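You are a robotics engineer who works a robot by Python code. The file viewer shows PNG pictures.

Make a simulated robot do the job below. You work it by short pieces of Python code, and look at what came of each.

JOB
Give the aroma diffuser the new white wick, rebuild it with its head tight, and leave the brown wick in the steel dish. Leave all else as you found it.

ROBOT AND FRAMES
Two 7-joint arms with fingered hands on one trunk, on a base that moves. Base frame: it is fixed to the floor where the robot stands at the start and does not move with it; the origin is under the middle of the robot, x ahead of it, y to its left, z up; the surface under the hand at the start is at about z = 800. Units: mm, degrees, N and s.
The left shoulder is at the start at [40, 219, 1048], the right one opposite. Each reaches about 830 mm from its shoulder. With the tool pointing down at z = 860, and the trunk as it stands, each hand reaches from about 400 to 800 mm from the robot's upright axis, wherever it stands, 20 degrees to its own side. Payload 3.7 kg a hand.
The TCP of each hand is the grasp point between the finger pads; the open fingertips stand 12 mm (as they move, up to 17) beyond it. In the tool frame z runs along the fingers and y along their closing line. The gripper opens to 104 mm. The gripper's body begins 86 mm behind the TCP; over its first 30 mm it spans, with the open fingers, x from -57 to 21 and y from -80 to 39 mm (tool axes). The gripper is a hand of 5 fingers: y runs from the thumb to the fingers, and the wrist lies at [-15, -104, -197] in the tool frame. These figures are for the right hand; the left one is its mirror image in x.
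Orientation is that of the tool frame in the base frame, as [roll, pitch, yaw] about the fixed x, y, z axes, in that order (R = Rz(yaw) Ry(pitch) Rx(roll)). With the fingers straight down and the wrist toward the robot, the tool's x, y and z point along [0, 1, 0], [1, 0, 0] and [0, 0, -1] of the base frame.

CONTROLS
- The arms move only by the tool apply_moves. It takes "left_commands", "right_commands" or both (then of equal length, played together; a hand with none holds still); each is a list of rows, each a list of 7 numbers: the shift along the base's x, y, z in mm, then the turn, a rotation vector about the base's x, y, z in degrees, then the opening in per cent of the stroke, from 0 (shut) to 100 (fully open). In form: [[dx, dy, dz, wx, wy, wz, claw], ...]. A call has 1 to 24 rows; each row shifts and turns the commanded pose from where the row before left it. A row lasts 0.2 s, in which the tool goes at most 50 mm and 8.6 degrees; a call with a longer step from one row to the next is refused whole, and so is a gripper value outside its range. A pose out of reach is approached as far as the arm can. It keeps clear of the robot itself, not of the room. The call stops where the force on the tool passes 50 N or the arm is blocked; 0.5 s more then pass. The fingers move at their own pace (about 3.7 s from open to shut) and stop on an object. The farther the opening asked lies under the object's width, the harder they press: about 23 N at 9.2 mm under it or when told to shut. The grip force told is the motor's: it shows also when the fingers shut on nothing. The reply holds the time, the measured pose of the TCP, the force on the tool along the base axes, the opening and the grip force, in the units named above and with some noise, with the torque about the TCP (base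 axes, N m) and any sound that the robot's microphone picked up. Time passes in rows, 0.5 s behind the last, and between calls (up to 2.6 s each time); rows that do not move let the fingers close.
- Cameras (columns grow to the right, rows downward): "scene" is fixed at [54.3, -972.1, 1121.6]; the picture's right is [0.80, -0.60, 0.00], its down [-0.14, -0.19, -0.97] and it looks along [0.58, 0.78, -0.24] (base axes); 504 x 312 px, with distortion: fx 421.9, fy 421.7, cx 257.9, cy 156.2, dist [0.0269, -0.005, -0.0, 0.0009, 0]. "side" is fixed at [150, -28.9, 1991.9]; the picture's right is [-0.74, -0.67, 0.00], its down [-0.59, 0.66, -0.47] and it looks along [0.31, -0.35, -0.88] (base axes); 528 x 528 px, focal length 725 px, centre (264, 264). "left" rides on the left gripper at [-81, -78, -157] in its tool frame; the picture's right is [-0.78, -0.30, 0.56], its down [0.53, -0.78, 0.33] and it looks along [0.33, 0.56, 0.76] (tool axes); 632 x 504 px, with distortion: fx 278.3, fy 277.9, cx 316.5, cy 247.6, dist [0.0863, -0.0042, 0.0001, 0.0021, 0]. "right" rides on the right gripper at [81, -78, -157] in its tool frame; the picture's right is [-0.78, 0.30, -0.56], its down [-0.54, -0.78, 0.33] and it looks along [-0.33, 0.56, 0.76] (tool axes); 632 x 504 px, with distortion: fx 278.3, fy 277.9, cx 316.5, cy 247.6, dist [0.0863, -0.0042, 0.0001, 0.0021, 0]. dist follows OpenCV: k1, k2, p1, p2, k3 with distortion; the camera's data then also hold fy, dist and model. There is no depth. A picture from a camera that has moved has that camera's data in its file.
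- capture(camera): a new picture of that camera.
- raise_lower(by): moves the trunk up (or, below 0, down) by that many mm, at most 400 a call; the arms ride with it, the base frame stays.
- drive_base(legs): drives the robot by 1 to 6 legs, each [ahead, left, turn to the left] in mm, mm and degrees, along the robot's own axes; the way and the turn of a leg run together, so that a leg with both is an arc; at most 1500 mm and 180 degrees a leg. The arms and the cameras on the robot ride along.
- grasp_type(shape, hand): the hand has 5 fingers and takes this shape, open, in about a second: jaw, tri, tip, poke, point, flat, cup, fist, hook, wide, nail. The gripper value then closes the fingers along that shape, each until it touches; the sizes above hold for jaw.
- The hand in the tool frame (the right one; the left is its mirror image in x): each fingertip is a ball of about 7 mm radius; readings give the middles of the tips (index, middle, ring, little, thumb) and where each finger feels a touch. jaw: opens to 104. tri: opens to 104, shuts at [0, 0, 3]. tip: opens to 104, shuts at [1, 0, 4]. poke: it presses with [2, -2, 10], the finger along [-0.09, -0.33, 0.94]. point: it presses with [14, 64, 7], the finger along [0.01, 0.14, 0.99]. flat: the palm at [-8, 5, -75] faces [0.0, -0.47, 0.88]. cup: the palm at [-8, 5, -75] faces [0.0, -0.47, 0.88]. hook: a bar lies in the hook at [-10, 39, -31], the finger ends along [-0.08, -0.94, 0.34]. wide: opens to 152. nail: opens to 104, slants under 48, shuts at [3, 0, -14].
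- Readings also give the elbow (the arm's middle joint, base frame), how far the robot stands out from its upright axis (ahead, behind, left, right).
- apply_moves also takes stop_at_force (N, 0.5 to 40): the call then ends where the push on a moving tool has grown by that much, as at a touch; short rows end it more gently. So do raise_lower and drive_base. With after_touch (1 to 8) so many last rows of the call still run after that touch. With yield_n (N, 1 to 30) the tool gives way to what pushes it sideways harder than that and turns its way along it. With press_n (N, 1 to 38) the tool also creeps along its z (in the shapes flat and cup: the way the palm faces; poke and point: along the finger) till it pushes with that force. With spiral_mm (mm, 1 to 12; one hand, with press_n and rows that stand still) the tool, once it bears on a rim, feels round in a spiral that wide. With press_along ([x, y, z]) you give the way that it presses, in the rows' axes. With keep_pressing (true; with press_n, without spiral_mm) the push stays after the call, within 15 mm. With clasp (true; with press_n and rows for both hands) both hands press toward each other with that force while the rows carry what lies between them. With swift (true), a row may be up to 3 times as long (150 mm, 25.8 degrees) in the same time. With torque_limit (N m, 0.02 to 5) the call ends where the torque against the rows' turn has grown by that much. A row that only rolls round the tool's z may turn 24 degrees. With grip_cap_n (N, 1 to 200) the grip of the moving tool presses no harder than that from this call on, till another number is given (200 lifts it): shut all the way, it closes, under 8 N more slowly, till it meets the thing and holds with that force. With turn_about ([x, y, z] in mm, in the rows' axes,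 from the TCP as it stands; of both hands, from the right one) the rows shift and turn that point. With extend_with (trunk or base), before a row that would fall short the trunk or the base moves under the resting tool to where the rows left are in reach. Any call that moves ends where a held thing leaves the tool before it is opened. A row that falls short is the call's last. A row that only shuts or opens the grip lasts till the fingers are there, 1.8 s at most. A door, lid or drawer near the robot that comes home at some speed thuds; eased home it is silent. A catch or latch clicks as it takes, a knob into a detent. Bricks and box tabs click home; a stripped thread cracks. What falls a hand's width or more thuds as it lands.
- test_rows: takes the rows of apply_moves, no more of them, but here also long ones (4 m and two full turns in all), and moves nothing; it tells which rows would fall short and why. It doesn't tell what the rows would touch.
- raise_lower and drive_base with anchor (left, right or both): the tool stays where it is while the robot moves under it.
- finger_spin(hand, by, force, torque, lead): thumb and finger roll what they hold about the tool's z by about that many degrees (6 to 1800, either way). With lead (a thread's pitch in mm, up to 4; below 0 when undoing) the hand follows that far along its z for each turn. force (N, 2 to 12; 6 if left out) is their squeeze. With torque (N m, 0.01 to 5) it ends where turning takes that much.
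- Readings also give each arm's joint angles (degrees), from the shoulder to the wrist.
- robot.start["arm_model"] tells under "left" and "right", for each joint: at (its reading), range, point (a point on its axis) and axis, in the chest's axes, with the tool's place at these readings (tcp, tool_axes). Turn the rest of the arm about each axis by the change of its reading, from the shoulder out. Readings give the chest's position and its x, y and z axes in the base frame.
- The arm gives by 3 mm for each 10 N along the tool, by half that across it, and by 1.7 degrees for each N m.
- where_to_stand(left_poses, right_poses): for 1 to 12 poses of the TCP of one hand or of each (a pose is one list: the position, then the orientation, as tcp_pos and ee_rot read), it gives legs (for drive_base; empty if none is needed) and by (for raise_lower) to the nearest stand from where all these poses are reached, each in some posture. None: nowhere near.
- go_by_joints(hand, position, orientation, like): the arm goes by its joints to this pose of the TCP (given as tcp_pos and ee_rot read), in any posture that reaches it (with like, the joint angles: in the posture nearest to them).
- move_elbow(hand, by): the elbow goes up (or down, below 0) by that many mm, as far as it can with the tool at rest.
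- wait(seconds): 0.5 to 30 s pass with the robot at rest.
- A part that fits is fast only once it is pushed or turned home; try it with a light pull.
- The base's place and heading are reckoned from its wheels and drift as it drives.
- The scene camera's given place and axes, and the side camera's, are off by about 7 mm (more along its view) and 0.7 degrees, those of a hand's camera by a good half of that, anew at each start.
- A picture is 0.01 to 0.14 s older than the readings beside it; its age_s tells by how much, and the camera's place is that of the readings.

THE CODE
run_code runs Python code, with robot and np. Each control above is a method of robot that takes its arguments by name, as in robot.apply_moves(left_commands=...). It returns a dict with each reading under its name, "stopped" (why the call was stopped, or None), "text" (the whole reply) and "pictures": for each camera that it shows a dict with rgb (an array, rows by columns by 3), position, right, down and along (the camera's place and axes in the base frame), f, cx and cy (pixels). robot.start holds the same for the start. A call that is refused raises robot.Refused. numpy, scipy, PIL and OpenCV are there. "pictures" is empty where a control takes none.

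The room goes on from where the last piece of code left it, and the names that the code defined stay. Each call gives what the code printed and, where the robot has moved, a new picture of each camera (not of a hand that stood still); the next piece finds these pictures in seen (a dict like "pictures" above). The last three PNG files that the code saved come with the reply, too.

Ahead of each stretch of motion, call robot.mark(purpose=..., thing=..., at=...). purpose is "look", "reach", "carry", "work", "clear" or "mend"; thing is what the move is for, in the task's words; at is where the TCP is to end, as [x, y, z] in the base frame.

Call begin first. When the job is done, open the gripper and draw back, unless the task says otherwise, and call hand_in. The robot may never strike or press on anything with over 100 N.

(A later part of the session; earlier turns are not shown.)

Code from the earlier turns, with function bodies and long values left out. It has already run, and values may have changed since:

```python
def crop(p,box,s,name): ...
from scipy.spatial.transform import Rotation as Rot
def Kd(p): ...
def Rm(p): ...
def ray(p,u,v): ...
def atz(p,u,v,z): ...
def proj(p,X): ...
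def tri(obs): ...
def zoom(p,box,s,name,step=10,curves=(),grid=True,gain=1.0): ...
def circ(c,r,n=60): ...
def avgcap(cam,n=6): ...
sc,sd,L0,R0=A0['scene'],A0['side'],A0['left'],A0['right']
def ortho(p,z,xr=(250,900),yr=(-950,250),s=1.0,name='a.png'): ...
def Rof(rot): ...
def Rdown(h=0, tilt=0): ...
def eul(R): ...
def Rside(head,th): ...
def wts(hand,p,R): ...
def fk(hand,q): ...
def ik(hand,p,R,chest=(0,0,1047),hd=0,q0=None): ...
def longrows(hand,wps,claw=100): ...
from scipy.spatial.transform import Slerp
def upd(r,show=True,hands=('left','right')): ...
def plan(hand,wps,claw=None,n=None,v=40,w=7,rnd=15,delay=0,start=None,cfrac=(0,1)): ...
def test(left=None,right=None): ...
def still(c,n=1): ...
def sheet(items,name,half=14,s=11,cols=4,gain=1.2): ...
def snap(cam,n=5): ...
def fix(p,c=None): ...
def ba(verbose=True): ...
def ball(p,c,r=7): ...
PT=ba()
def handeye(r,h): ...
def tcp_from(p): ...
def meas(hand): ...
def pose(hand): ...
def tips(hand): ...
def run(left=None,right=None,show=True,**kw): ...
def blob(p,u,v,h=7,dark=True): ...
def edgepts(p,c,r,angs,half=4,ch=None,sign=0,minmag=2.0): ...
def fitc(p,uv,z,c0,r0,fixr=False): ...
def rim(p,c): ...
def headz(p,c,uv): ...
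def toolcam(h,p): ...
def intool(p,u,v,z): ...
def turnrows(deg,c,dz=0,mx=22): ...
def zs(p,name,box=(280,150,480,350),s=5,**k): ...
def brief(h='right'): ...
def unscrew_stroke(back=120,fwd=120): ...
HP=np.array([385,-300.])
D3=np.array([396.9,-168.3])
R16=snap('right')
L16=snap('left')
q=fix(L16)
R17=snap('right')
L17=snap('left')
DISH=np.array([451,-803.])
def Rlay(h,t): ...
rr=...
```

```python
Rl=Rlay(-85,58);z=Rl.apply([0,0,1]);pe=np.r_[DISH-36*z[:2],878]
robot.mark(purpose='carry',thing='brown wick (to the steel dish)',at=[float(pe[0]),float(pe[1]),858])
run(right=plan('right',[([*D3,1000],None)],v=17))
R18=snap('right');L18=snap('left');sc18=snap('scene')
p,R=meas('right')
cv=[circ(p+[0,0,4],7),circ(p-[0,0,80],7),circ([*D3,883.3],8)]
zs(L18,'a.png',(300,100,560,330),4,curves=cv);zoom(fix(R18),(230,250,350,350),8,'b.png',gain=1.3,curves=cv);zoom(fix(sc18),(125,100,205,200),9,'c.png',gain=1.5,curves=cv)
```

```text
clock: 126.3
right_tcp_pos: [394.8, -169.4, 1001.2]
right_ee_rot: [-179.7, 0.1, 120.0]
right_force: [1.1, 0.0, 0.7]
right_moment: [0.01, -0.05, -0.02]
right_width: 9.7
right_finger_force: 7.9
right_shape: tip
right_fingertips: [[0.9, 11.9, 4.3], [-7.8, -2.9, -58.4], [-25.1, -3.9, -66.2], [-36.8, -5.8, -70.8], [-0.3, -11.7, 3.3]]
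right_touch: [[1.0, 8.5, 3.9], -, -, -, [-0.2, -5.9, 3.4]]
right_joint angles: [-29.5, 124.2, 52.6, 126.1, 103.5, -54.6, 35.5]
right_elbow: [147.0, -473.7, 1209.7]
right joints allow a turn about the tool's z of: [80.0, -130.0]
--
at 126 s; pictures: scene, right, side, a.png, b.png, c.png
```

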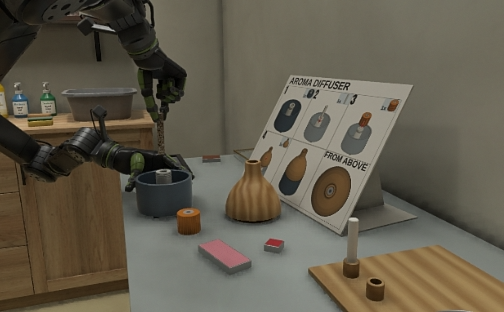

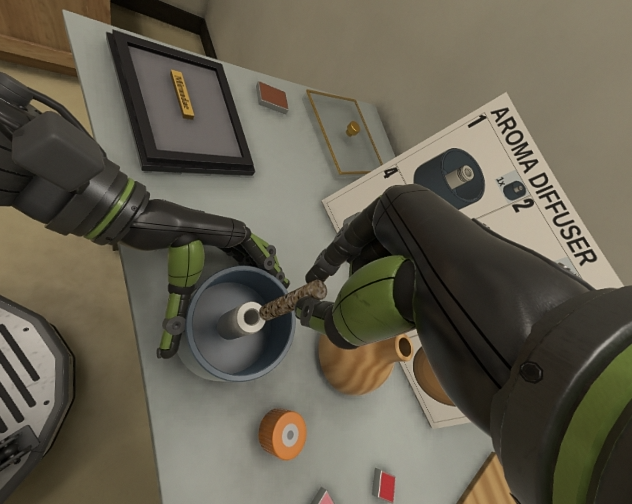

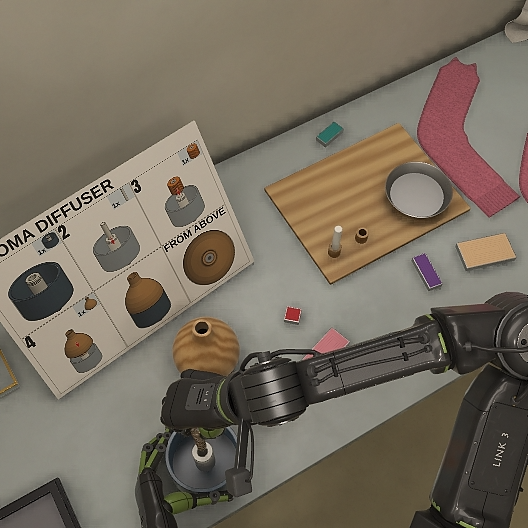

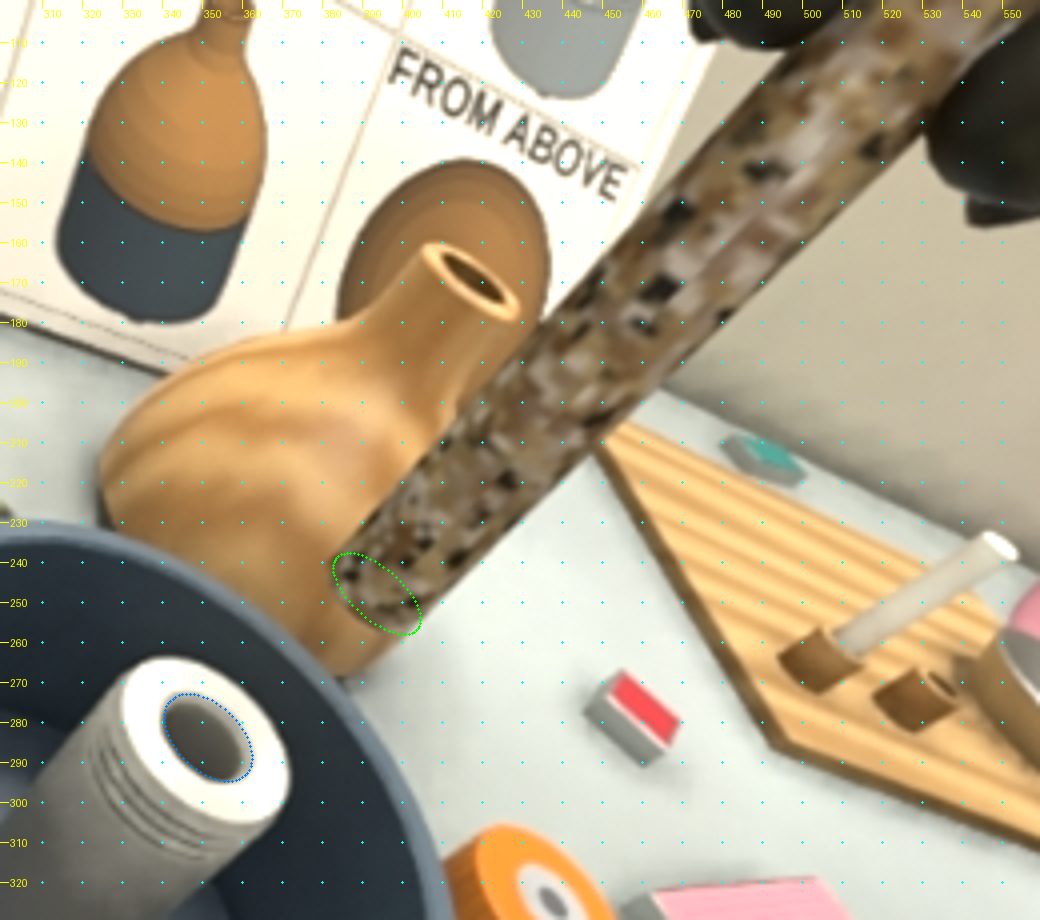

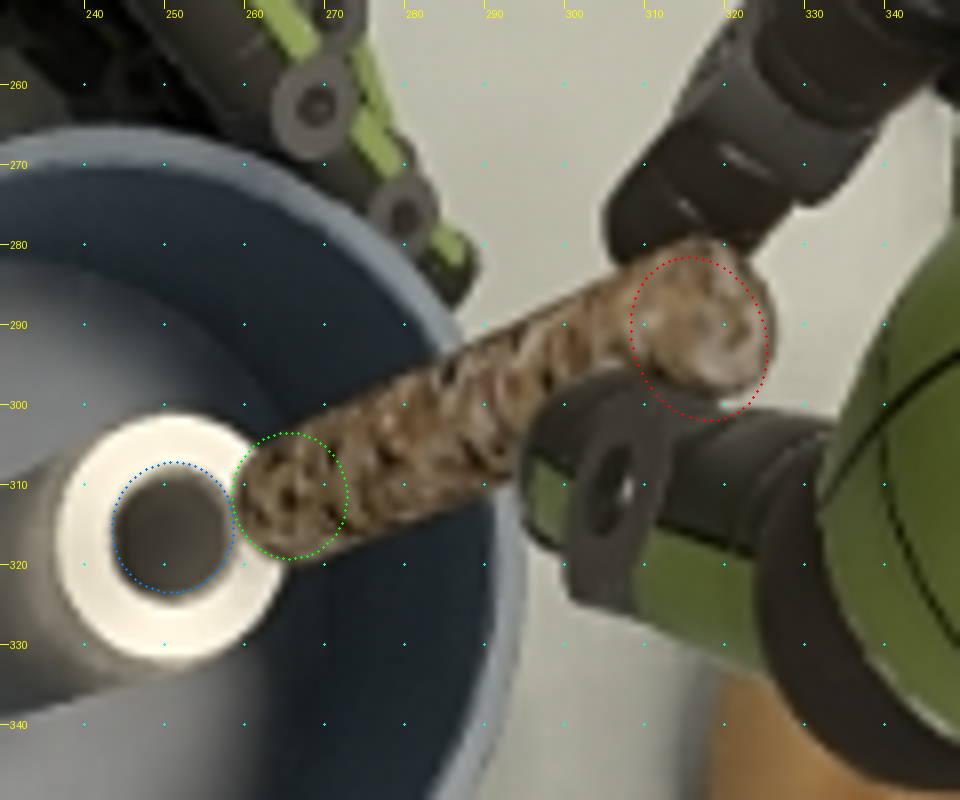

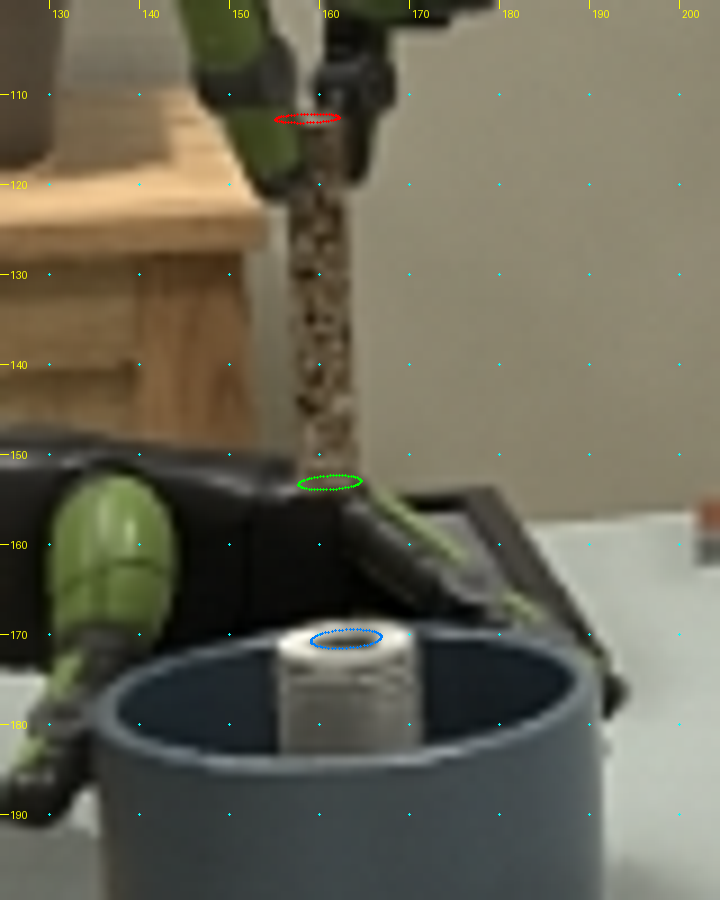

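```python
rr=plan('right',[([405,-560,1010],Slerp([0,1],Rot.concatenate([Rdown(30),Rl]))(.65)),([*pe[:2],950],Rl),(pe,Rl)],v=47,w=8,rnd=25)
if test(right=rr): run(right=rr)
R19=snap('right');sd19=snap('side');L19=snap('left')
p,R=meas('right');ax=np.array([p+R.apply([0,0,t]) for t in np.linspace(-4,80,15)])
cv=[circ([*DISH,836],63),circ([*DISH,810],53),ax]
zoom(fix(R19),(170,190,420,440),4,'a.png',step=20,curves=cv);zoom(fix(sd19),(360,140,490,260),7,'b.png',curves=cv);zoom(fix(L19),(490,220,632,340),6,'c.png',curves=cv,gain=1.3)
```

```text
23 every row is in reach
right fingertips at the last pose, as now bent (base frame): [[425.0, -817.0, 877.0], [367.0, -807.0, 902.0], [351.0, -807.0, 892.0], [340.0, -806.0, 885.0], [421.0, -793.0, 877.0]]
clock: 131.3
right_tcp_pos: [420.4, -806.1, 878.3]
right_ee_rot: [-179.6, -58.0, 4.9]
right_force: [1.3, 0.3, -0.2]
right_moment: [0.01, 0.03, 0.02]
right_width: 9.2
right_finger_force: 8.1
right_shape: tip
right_fingertips: [[0.9, 11.9, 4.3], [-7.8, -2.9, -58.4], [-24.3, -3.8, -64.8], [-36.8, -5.8, -70.8], [1.4, -11.6, 4.0]]
right_touch: [[0.4, 6.9, 4.1], -, -, -, [0.4, -5.6, 2.8]]
right_joint angles: [-3.4, 60.7, 43.1, 63.7, 57.3, -42.1, 56.1]
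right_elbow: [45.0, -503.7, 906.0]
right joints allow a turn about the tool's z of: [70.0, -20.0]
--
at 131 s; pictures: scene, right, side, a.png, b.png, c.png
```

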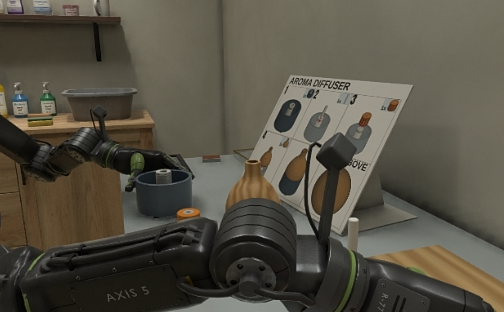

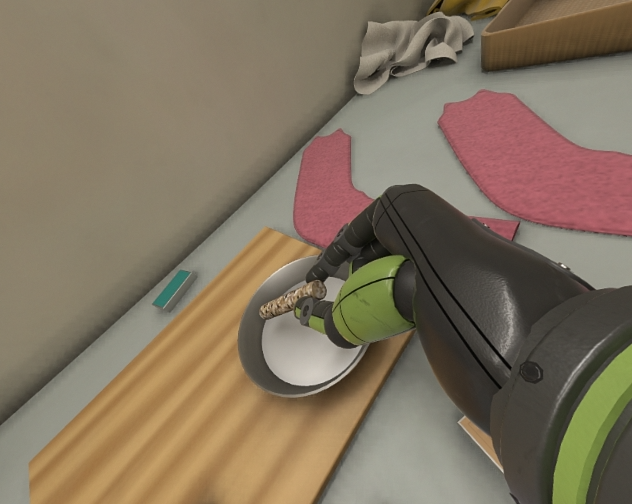

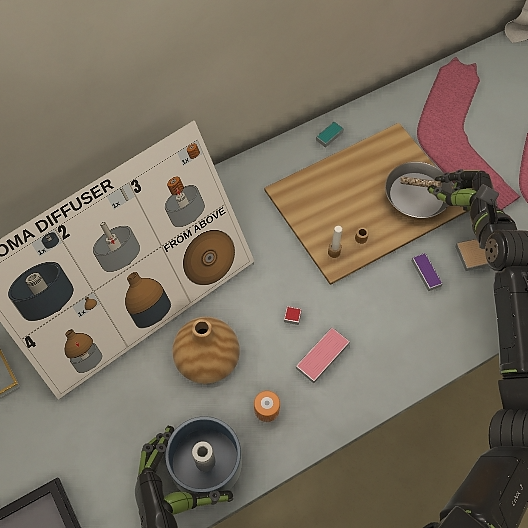

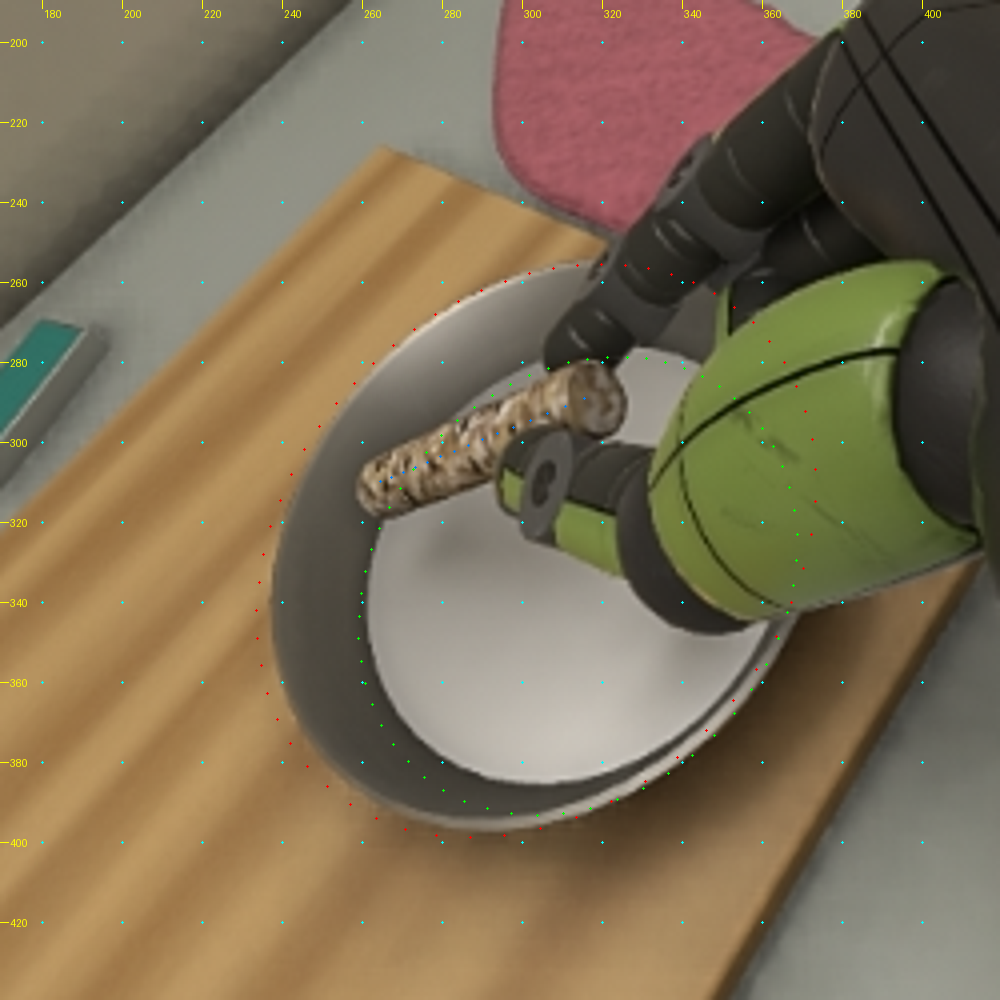

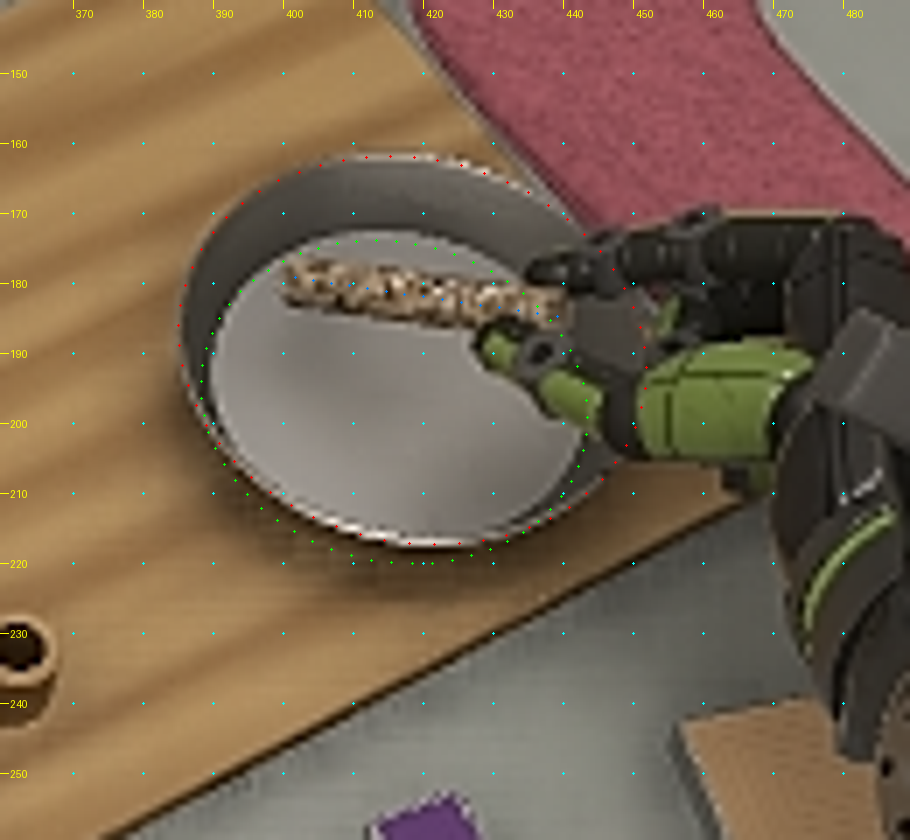

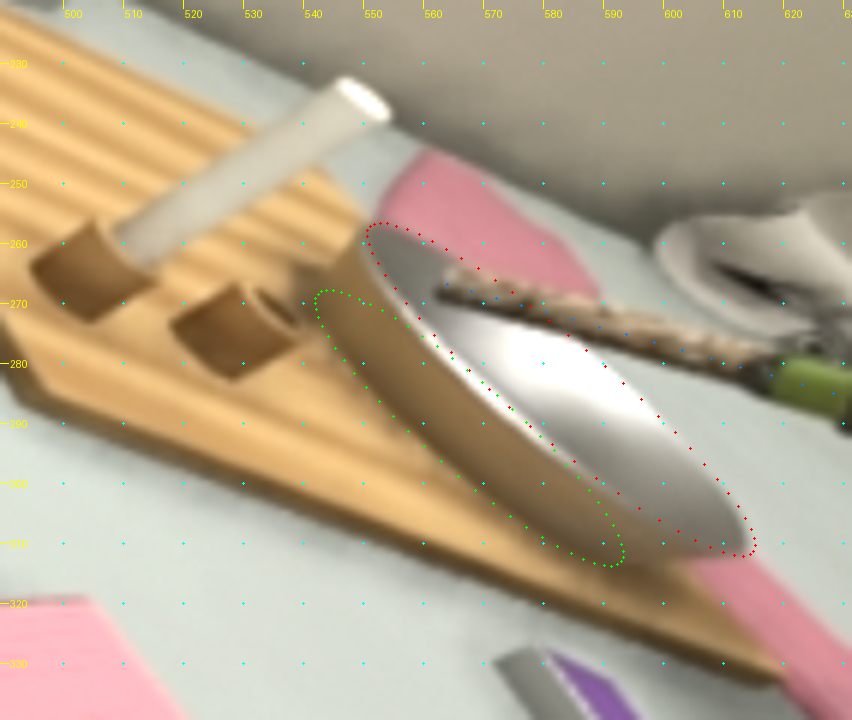

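```python
r=run(right=[[0,0,-d,0,0,0,0] for d in(5,5,5,4,3,3,2)],stop_at_force=3,show=False);brief()
robot.mark(purpose='clear',thing='brown wick',at=[420,-806,930])
run(right=still(32,1))
R20=snap('right');zoom(fix(R20),(170,190,420,440),4,'a.png',step=20)
```

```text
133.0 [ 420.8 -804.8  851.7] [-179.6  -58.     4.9] F [-0.5, -0.5, -0.3] M [-0.01, -0.04, -0.01] w 9.2 | L [0.4, 3.3, -0.5] [-0.02, 0.02, -0.03] None []
clock: 134.5
right_tcp_pos: [421.0, -804.8, 851.8]
right_ee_rot: [-179.6, -58.0, 4.9]
right_force: [-0.3, -0.2, 1.2]
right_mean force: [-0.15, 0.21, 0.17]
right_moment: [-0.01, 0.0, 0.01]
right_width: 32.8
right_finger_force: 0.0
right_shape: tip
right_fingertips: [[1.8, 23.7, 3.6], [-8.5, -3.6, -46.3], [-24.8, -6.9, -57.2], [-36.5, -7.6, -63.1], [-0.4, -25.0, 3.6]]
right_joint angles: [-2.8, 58.5, 41.8, 62.1, 57.9, -39.3, 53.5]
right_elbow: [47.5, -498.6, 891.0]
right joints allow a turn about the tool's z of: [70.0, -10.0]
--
at 135 s; pictures: scene, right, side, a.png
```

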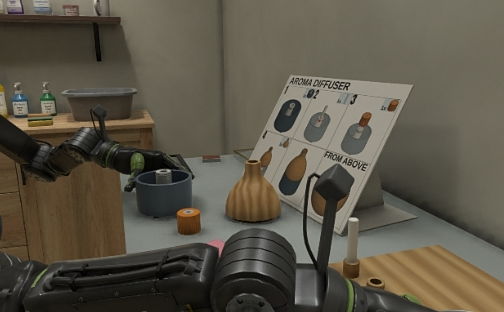

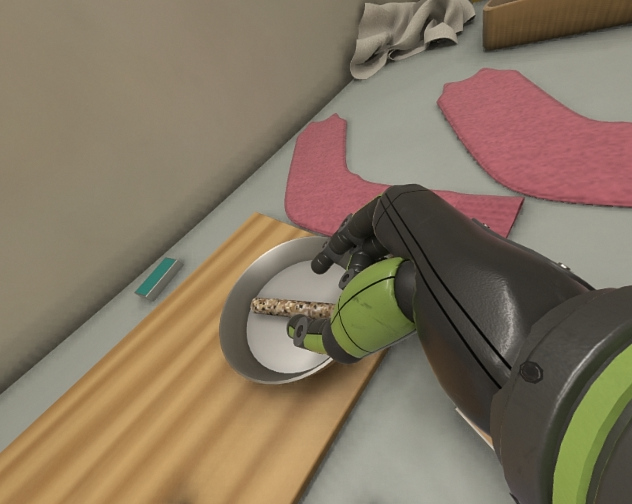

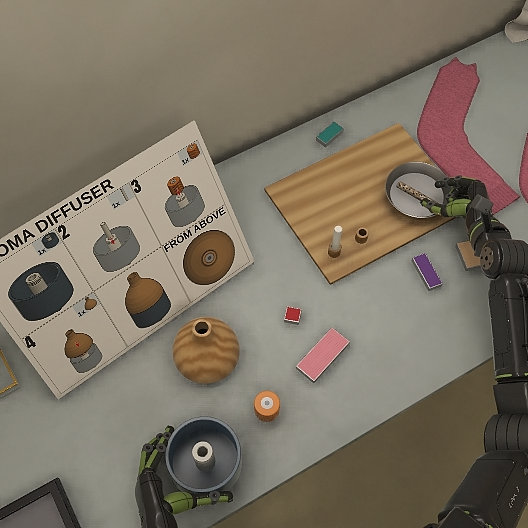

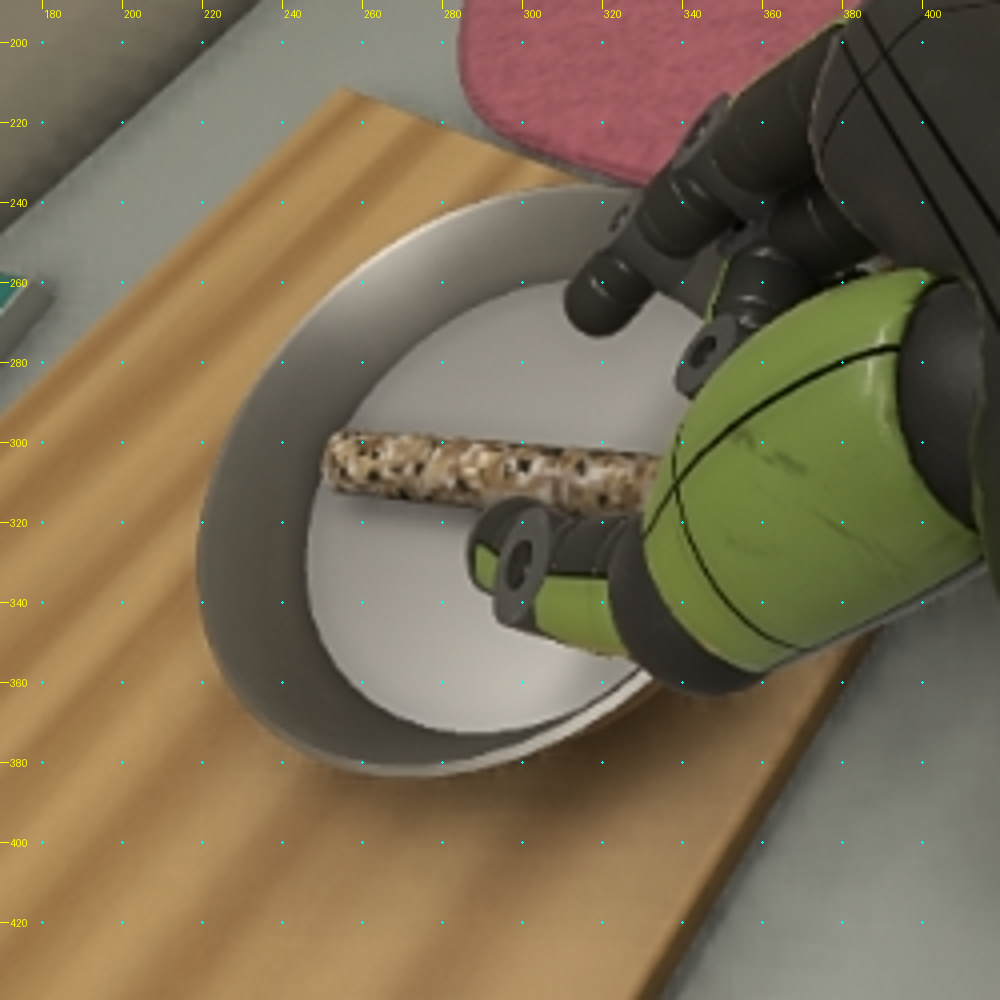

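```python
W=np.array([490.1,-602.6])
robot.mark(purpose='reach',thing='new white wick',at=[490,-602.6,888])
rr=plan('right',[([*pe[:2],925],Rl),([480,-640,955],Slerp([0,1],Rot.concatenate([Rl,Rdown(-25)]))(.9)),([*W,945],Rdown(-25)),([*W,918],Rdown(-25))],v=40,w=8,rnd=12)
if test(right=rr): run(right=rr)
R21=snap('right');sc21=snap('scene');L21=snap('left')
q=fix(R21);cv=[circ([*W,894.6],7),circ([*W,831],11.5)]
zoom(q,(230,240,360,360),8,'a.png',curves=cv+[ball(q,c) for c in tips('right')[[0,4]]],gain=1.2)
q=fix(sc21);zoom(q,(315,170,395,290),8,'b.png',curves=cv+[ball(q,c) for c in tips('right')[[0,4]]],gain=1.4)
```

```text
17 every row is in reach
right fingertips at the last pose, as now bent (base frame): [[512.0, -611.0, 914.0], [483.0, -608.0, 965.0], [473.0, -622.0, 976.0], [468.0, -633.0, 982.0], [467.0, -591.0, 916.0]]
clock: 138.4
right_tcp_pos: [489.9, -602.4, 918.6]
right_ee_rot: [-179.7, 0.0, 65.0]
right_force: [0.9, 1.1, 0.8]
right_moment: [0.01, 0.0, -0.01]
right_width: 32.7
right_finger_force: 0.0
right_shape: tip
right_fingertips: [[1.8, 23.7, 3.6], [-8.5, -3.6, -46.3], [-24.6, -7.4, -54.9], [-36.3, -8.0, -61.7], [-0.4, -25.0, 3.6]]
right_joint angles: [-24.5, 108.0, 17.1, 77.9, 93.6, -51.0, 24.0]
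right_elbow: [99.9, -519.0, 1135.4]
right joints allow a turn about the tool's z of: [110.0, -60.0]
--
at 138 s; pictures: scene, right, side, a.png, b.png
```

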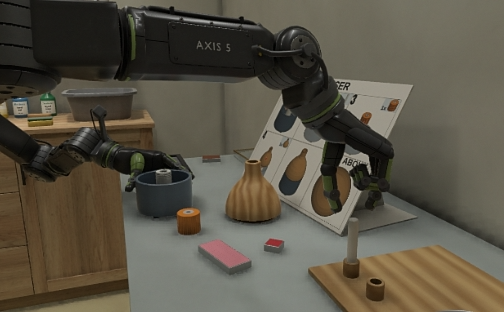

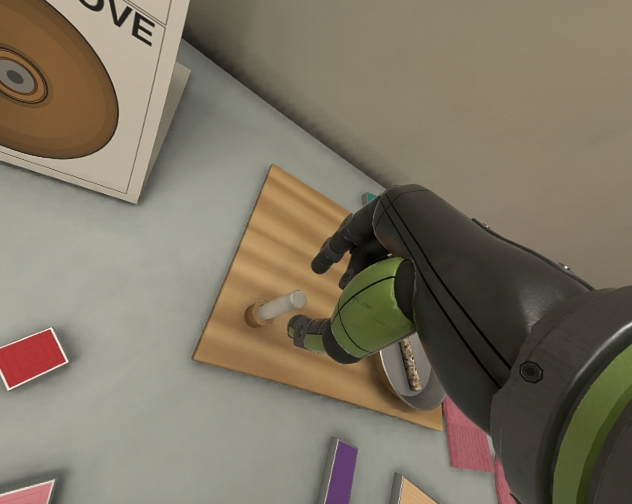

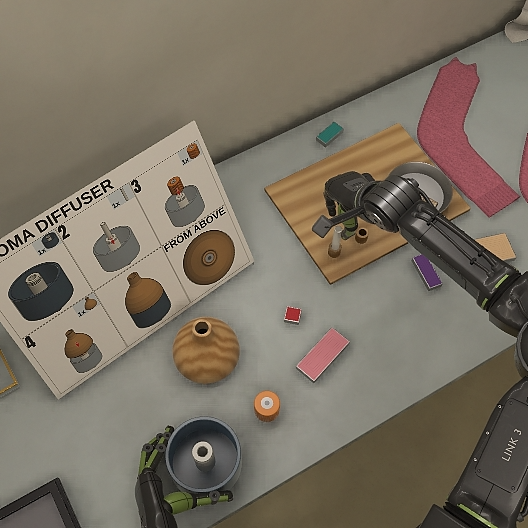

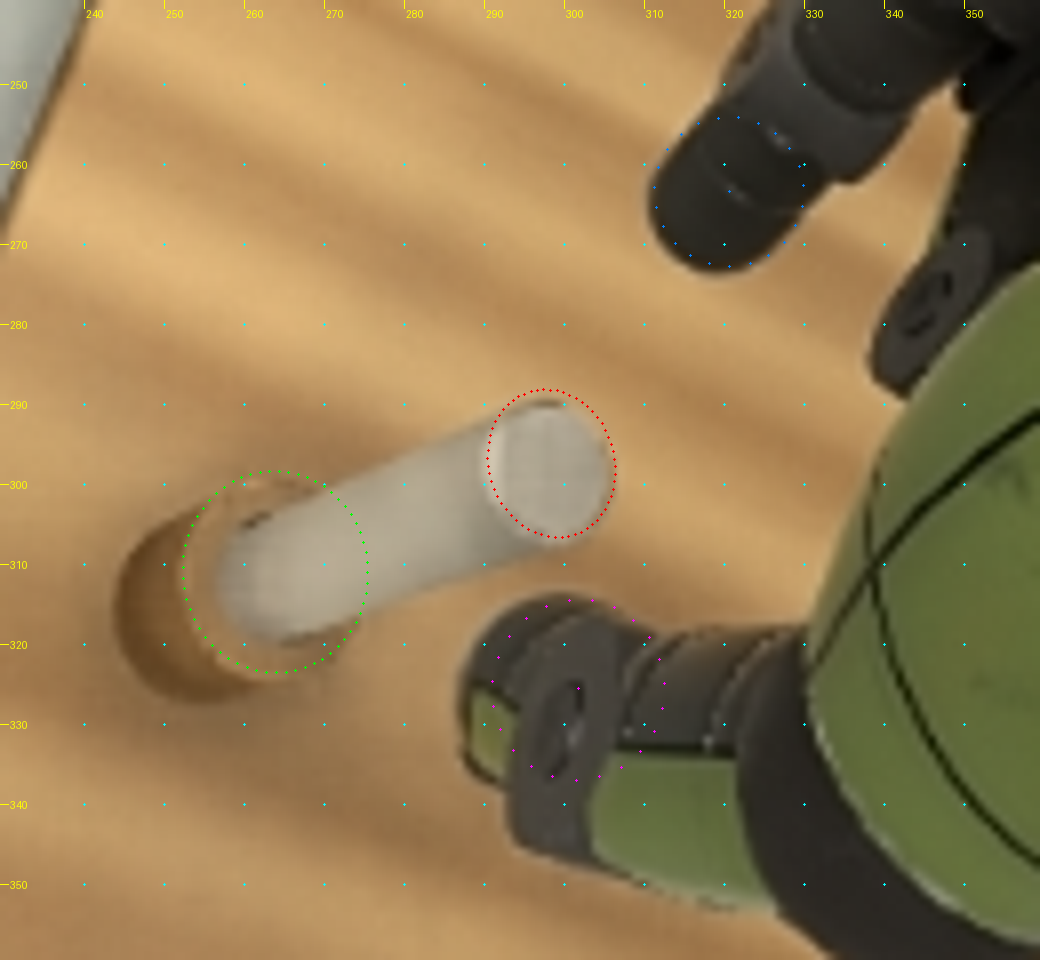

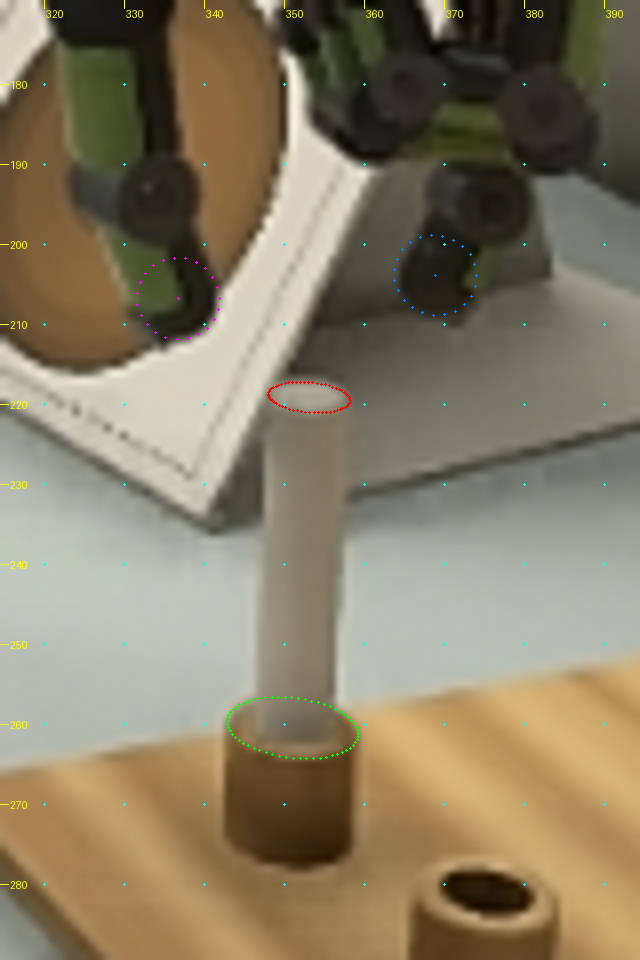

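```python
e=intool(R21,298.0,298.8,24.3);print(e,intool(R21,263.6,311.8,88.5))
p,R=pose('right');tgt=p+R.apply([e[0]-0.3,e[1]-0.5,28.3]);print(tgt)
run(right=plan('right',[(tgt,None)],n=4,claw=24)+still(0,2),grip_cap_n=8)
R22=snap('right');zoom(fix(R22),(230,240,360,360),8,'a.png',gain=1.2)
```

```text
[-1.3  0.7 24.3] [-1.2  1.3 88.5]
[ 489.6 -604.2  889.7]
clock: 141.3
right_tcp_pos: [489.4, -604.3, 889.3]
right_ee_rot: [-179.7, -0.1, 65.0]
right_force: [0.2, -0.2, 0.2]
right_mean force: [0.39, -0.15, 0.1]
right_moment: [0.03, -0.01, -0.02]
right_width: 10.6
right_finger_force: 8.2
right_shape: tip
right_fingertips: [[0.7, 10.7, 3.7], [-7.7, -3.2, -53.8], [-25.2, -7.9, -62.3], [-35.5, -8.5, -68.3], [-0.4, -13.0, 3.2]]
right_touch: [[1.0, 7.1, 4.0], -, -, -, [0.2, -6.1, 2.5]]
right_joint angles: [-27.5, 106.9, 16.4, 78.4, 92.3, -47.2, 25.2]
right_elbow: [104.2, -519.8, 1128.2]
right joints allow a turn about the tool's z of: [110.0, -60.0]
--
at 141 s; pictures: scene, right, side, a.png
```

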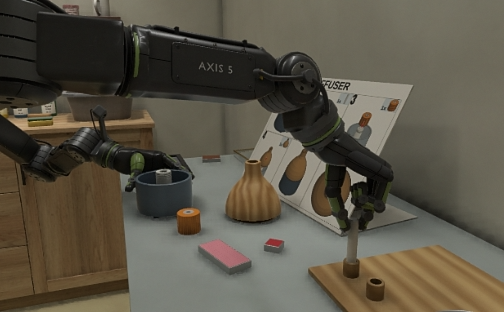

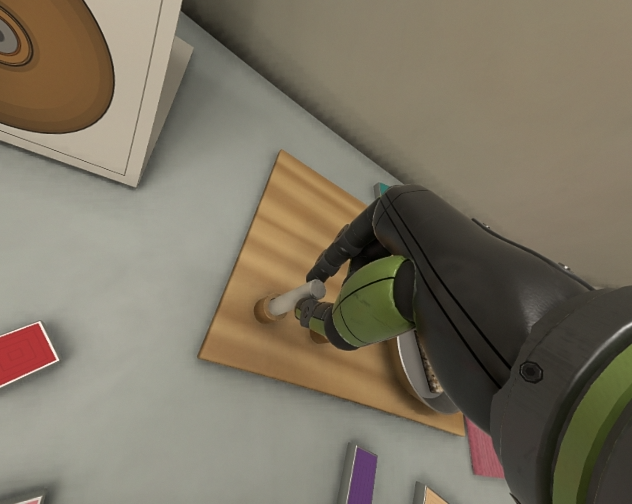

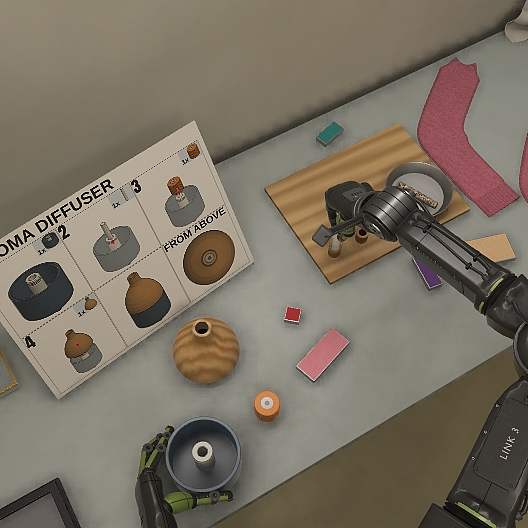

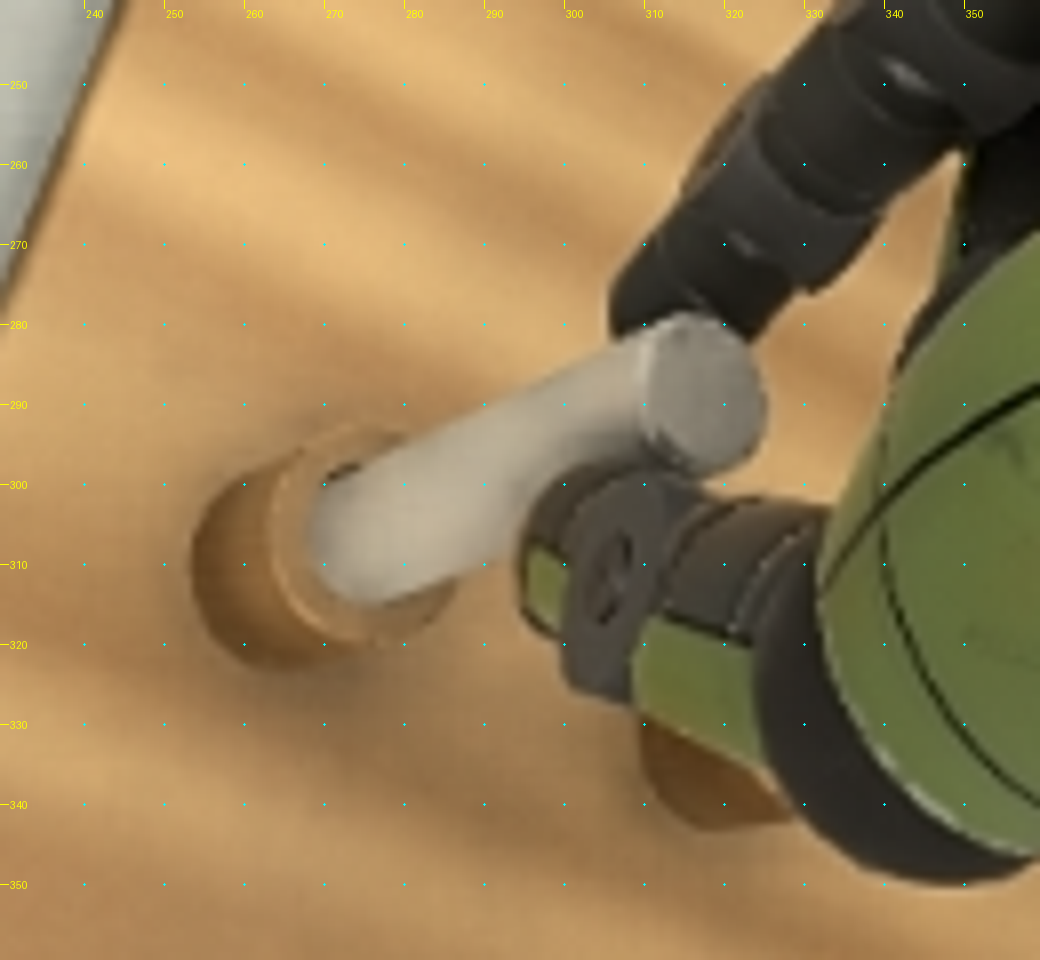

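```python
robot.mark(purpose='carry',thing='new white wick (into the diffuser post)',at=[*map(float,D3),897.5])
p,R=pose('right')
rr=plan('right',[(p+[0,0,75],R),([475,-530,1000],Rdown(-15)),([*D3,1000],Rdown(30)),([*D3,972],Rdown(30))],v=38,w=7,rnd=12)
print(np.round(np.array(rr)[:5],1))
if test(right=rr): run(right=rr)
R23=snap('right');L23=snap('left');sc23=snap('scene')
p,R=meas('right')
cv=[circ([*D3,p[2]+4],7),circ([*D3,p[2]-80],7),circ([*D3,883.3],8)]
zs(L23,'a.png',(320,220,420,320),10,curves=cv);zoom(fix(R23),(235,270,335,345),10,'b.png',gain=1.1,curves=cv);zoom(fix(sc23),(135,115,195,190),12,'c.png',gain=1.5,curves=cv)
```

```text
[[ 0.   0.   7.2  0.   0.   0.   0. ]
 [ 0.   0.  13.8  0.   0.   0.   0. ]
 [-0.   0.  20.3  0.   0.   0.   0. ]
 [-0.4  1.9 25.6  0.   0.   0.   0. ]
 [-4.3 21.6 19.2 -0.  -0.   3.2  0. ]]
20 every row is in reach
right fingertips at the last pose, as now bent (base frame): [[405.0, -161.0, 968.0], [397.0, -176.0, 1026.0], [402.0, -193.0, 1034.0], [407.0, -203.0, 1040.0], [385.0, -174.0, 969.0]]
clock: 145.9
right_tcp_pos: [397.8, -167.1, 973.0]
right_ee_rot: [-180.0, 0.2, 120.2]
right_force: [-0.1, 1.0, 0.0]
right_moment: [0.01, 0.0, -0.03]
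right_width: 9.0
right_finger_force: 8.4
right_shape: tip
right_fingertips: [[0.8, 11.4, 4.1], [-8.6, -2.2, -59.1], [-25.4, -4.7, -65.8], [-36.7, -5.1, -71.6], [0.4, -11.8, 3.8]]
right_touch: [[1.5, 6.7, 4.2], -, -, -, [-0.1, -7.5, 2.2]]
right_joint angles: [-22.4, 129.7, 37.7, 129.1, 102.1, -42.3, 37.0]
right_elbow: [137.3, -456.7, 1238.7]
right joints allow a turn about the tool's z of: [80.0, -140.0]
--
at 146 s; pictures: scene, right, side, a.png, b.png, c.png
```

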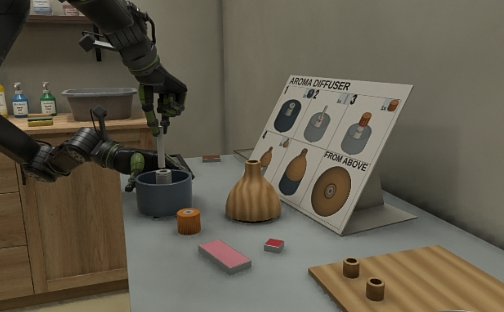

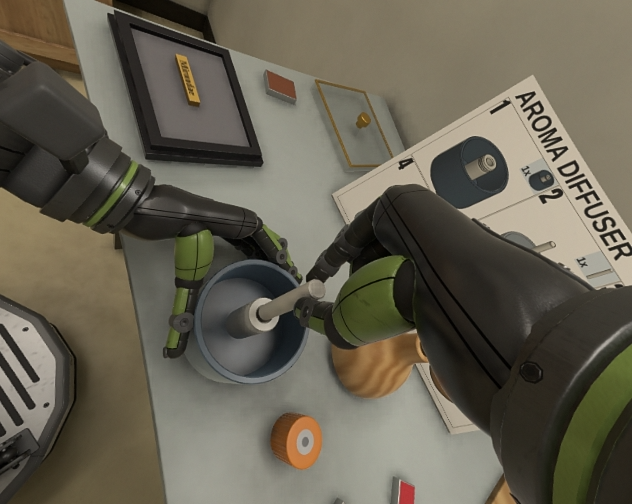

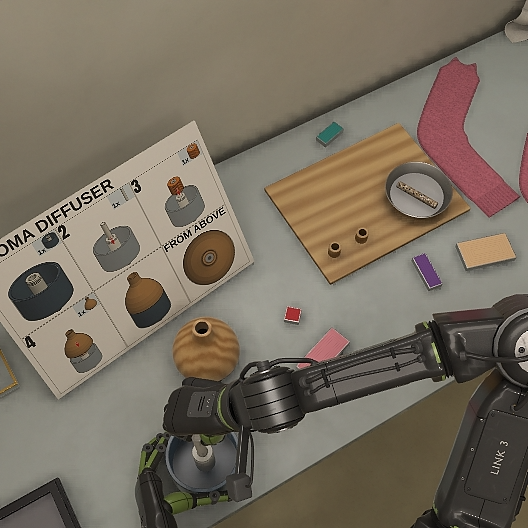

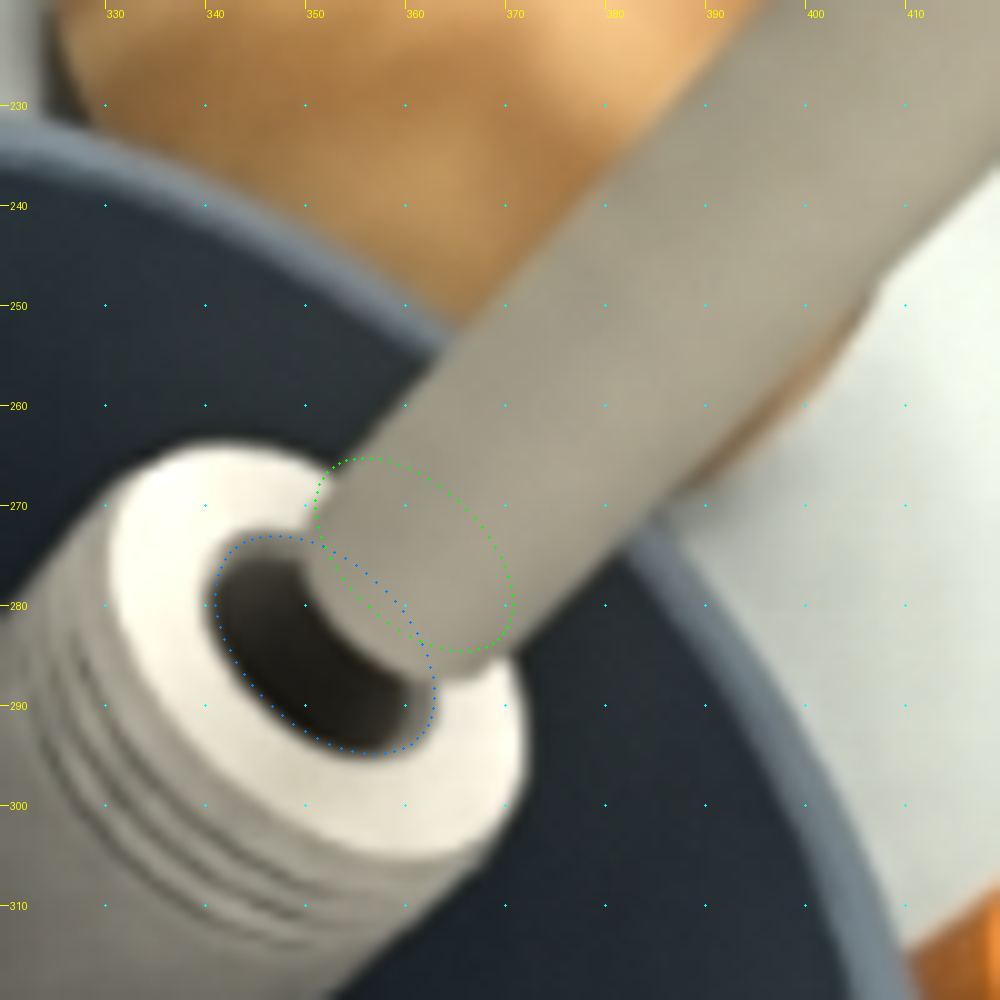

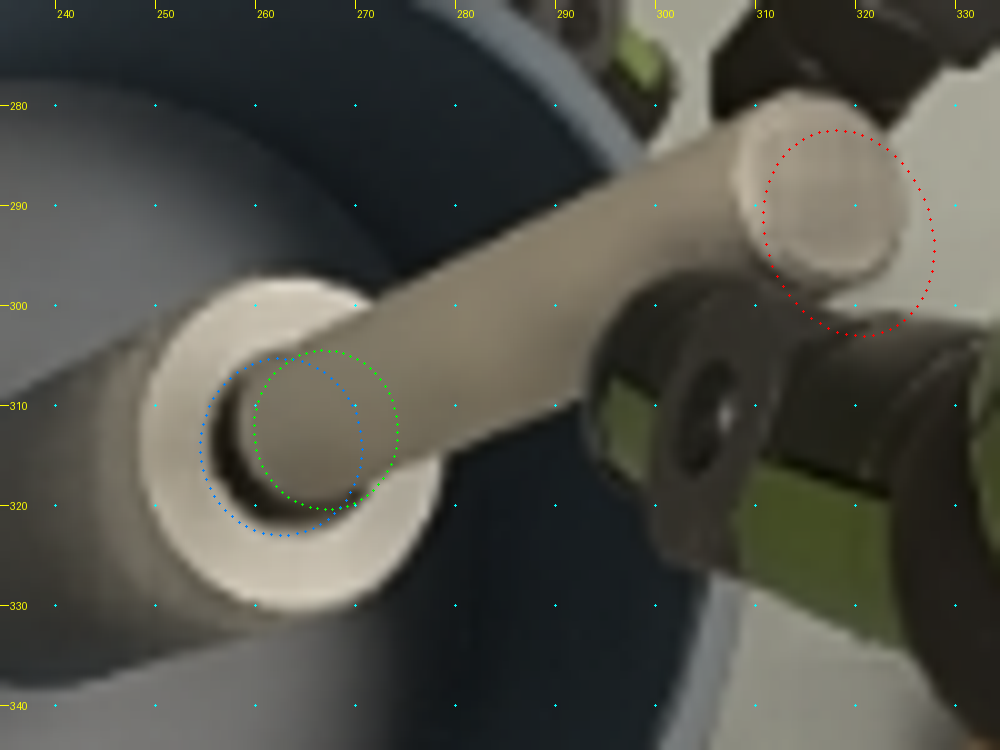

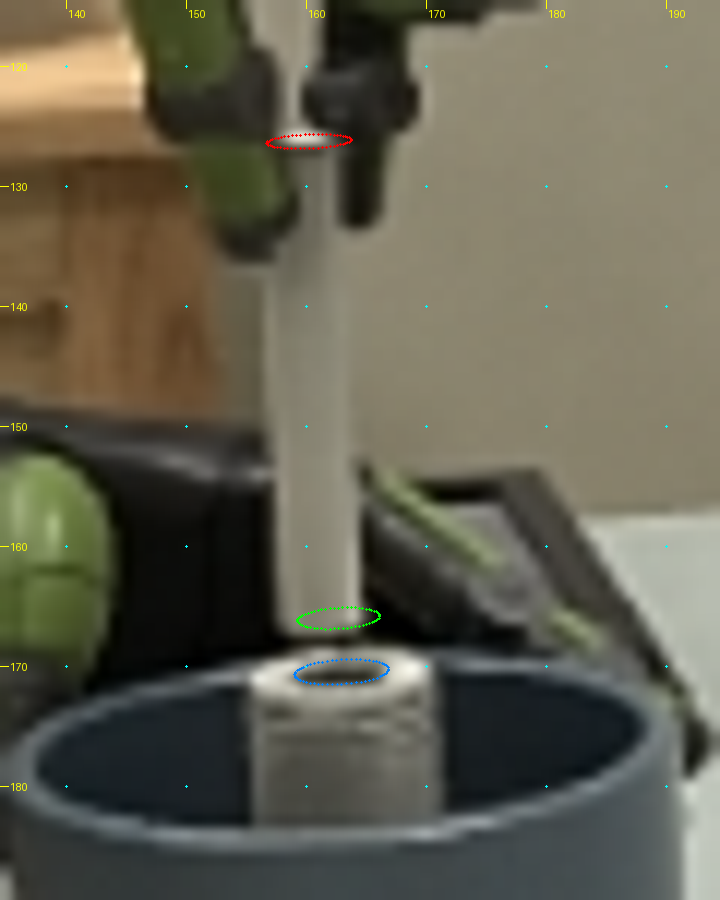

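```python
def jac(p,X):
    X=np.array(X,float);return np.array([proj(p,X+e)[0]-proj(p,X)[0] for e in np.eye(3)]).T
def offs(X,obs):
    A=np.vstack([jac(fix(p),X) for p,d in obs]);b=np.concatenate([d for p,d in obs]);x=np.linalg.lstsq(A,b,rcond=None)[0];return x,A@x-b
print(offs([*D3,893],[(L23,(-1.3,2.9)),(R23,(-2.5,-0.7)),(sc23,(-1.8,1.0))]))
print(offs([*D3,977],[(R23,(-3.7,-3.8)),(sc23,(-1.0,0))]))
o=offs([*D3,893],[(L23,(-1.3,2.9)),(R23,(-2.5,-0.7)),(sc23,(-1.8,1.0))])[0]
cv=[circ(np.r_[D3,893]+o,7),circ([*D3,883.3],8)]
zs(L23,'a.png',(320,240,400,320),10,curves=cv)
```

```text
(array([-1.8,  1.7, -0.5]), array([-0.2,  0. , -0.3,  0.3,  0.6, -0.8]))
(array([-0.7,  3.5, -0.4]), array([ 0., -0., -0.,  0.]))
at 146 s; pictures: a.png
```

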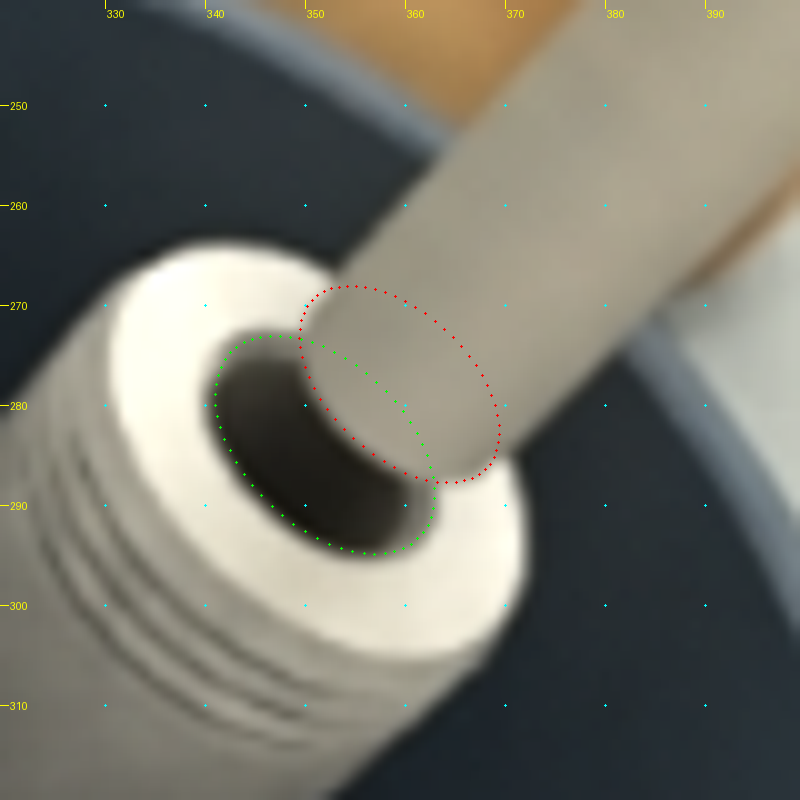

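```python
r=run(right=[[1.2,-1.1,-1.5,0,0,0,0],[.6,-.6,-2.5,0,0,0,0]]+[[0,0,-3,0,0,0,0]]*2+[[0,0,-4,0,0,0,0]]*2,stop_at_force=2.5,show=False);brief()
L24=snap('left');R24=snap('right')
zs(L24,'a.png',(320,220,420,320),8);zoom(fix(R24),(235,270,335,345),8,'b.png',gain=1.1)
```

```text
147.6 [ 398.8 -169.1  954.1] [-180.     0.2  120.2] F [0.4, -0.2, 0.1] M [0.0, -0.01, 0.01] w 9.0 | L [-0.5, 3.2, 0.2] [-0.04, 0.02, 0.01] None []
at 148 s; pictures: scene, right, side, a.png, b.png
```

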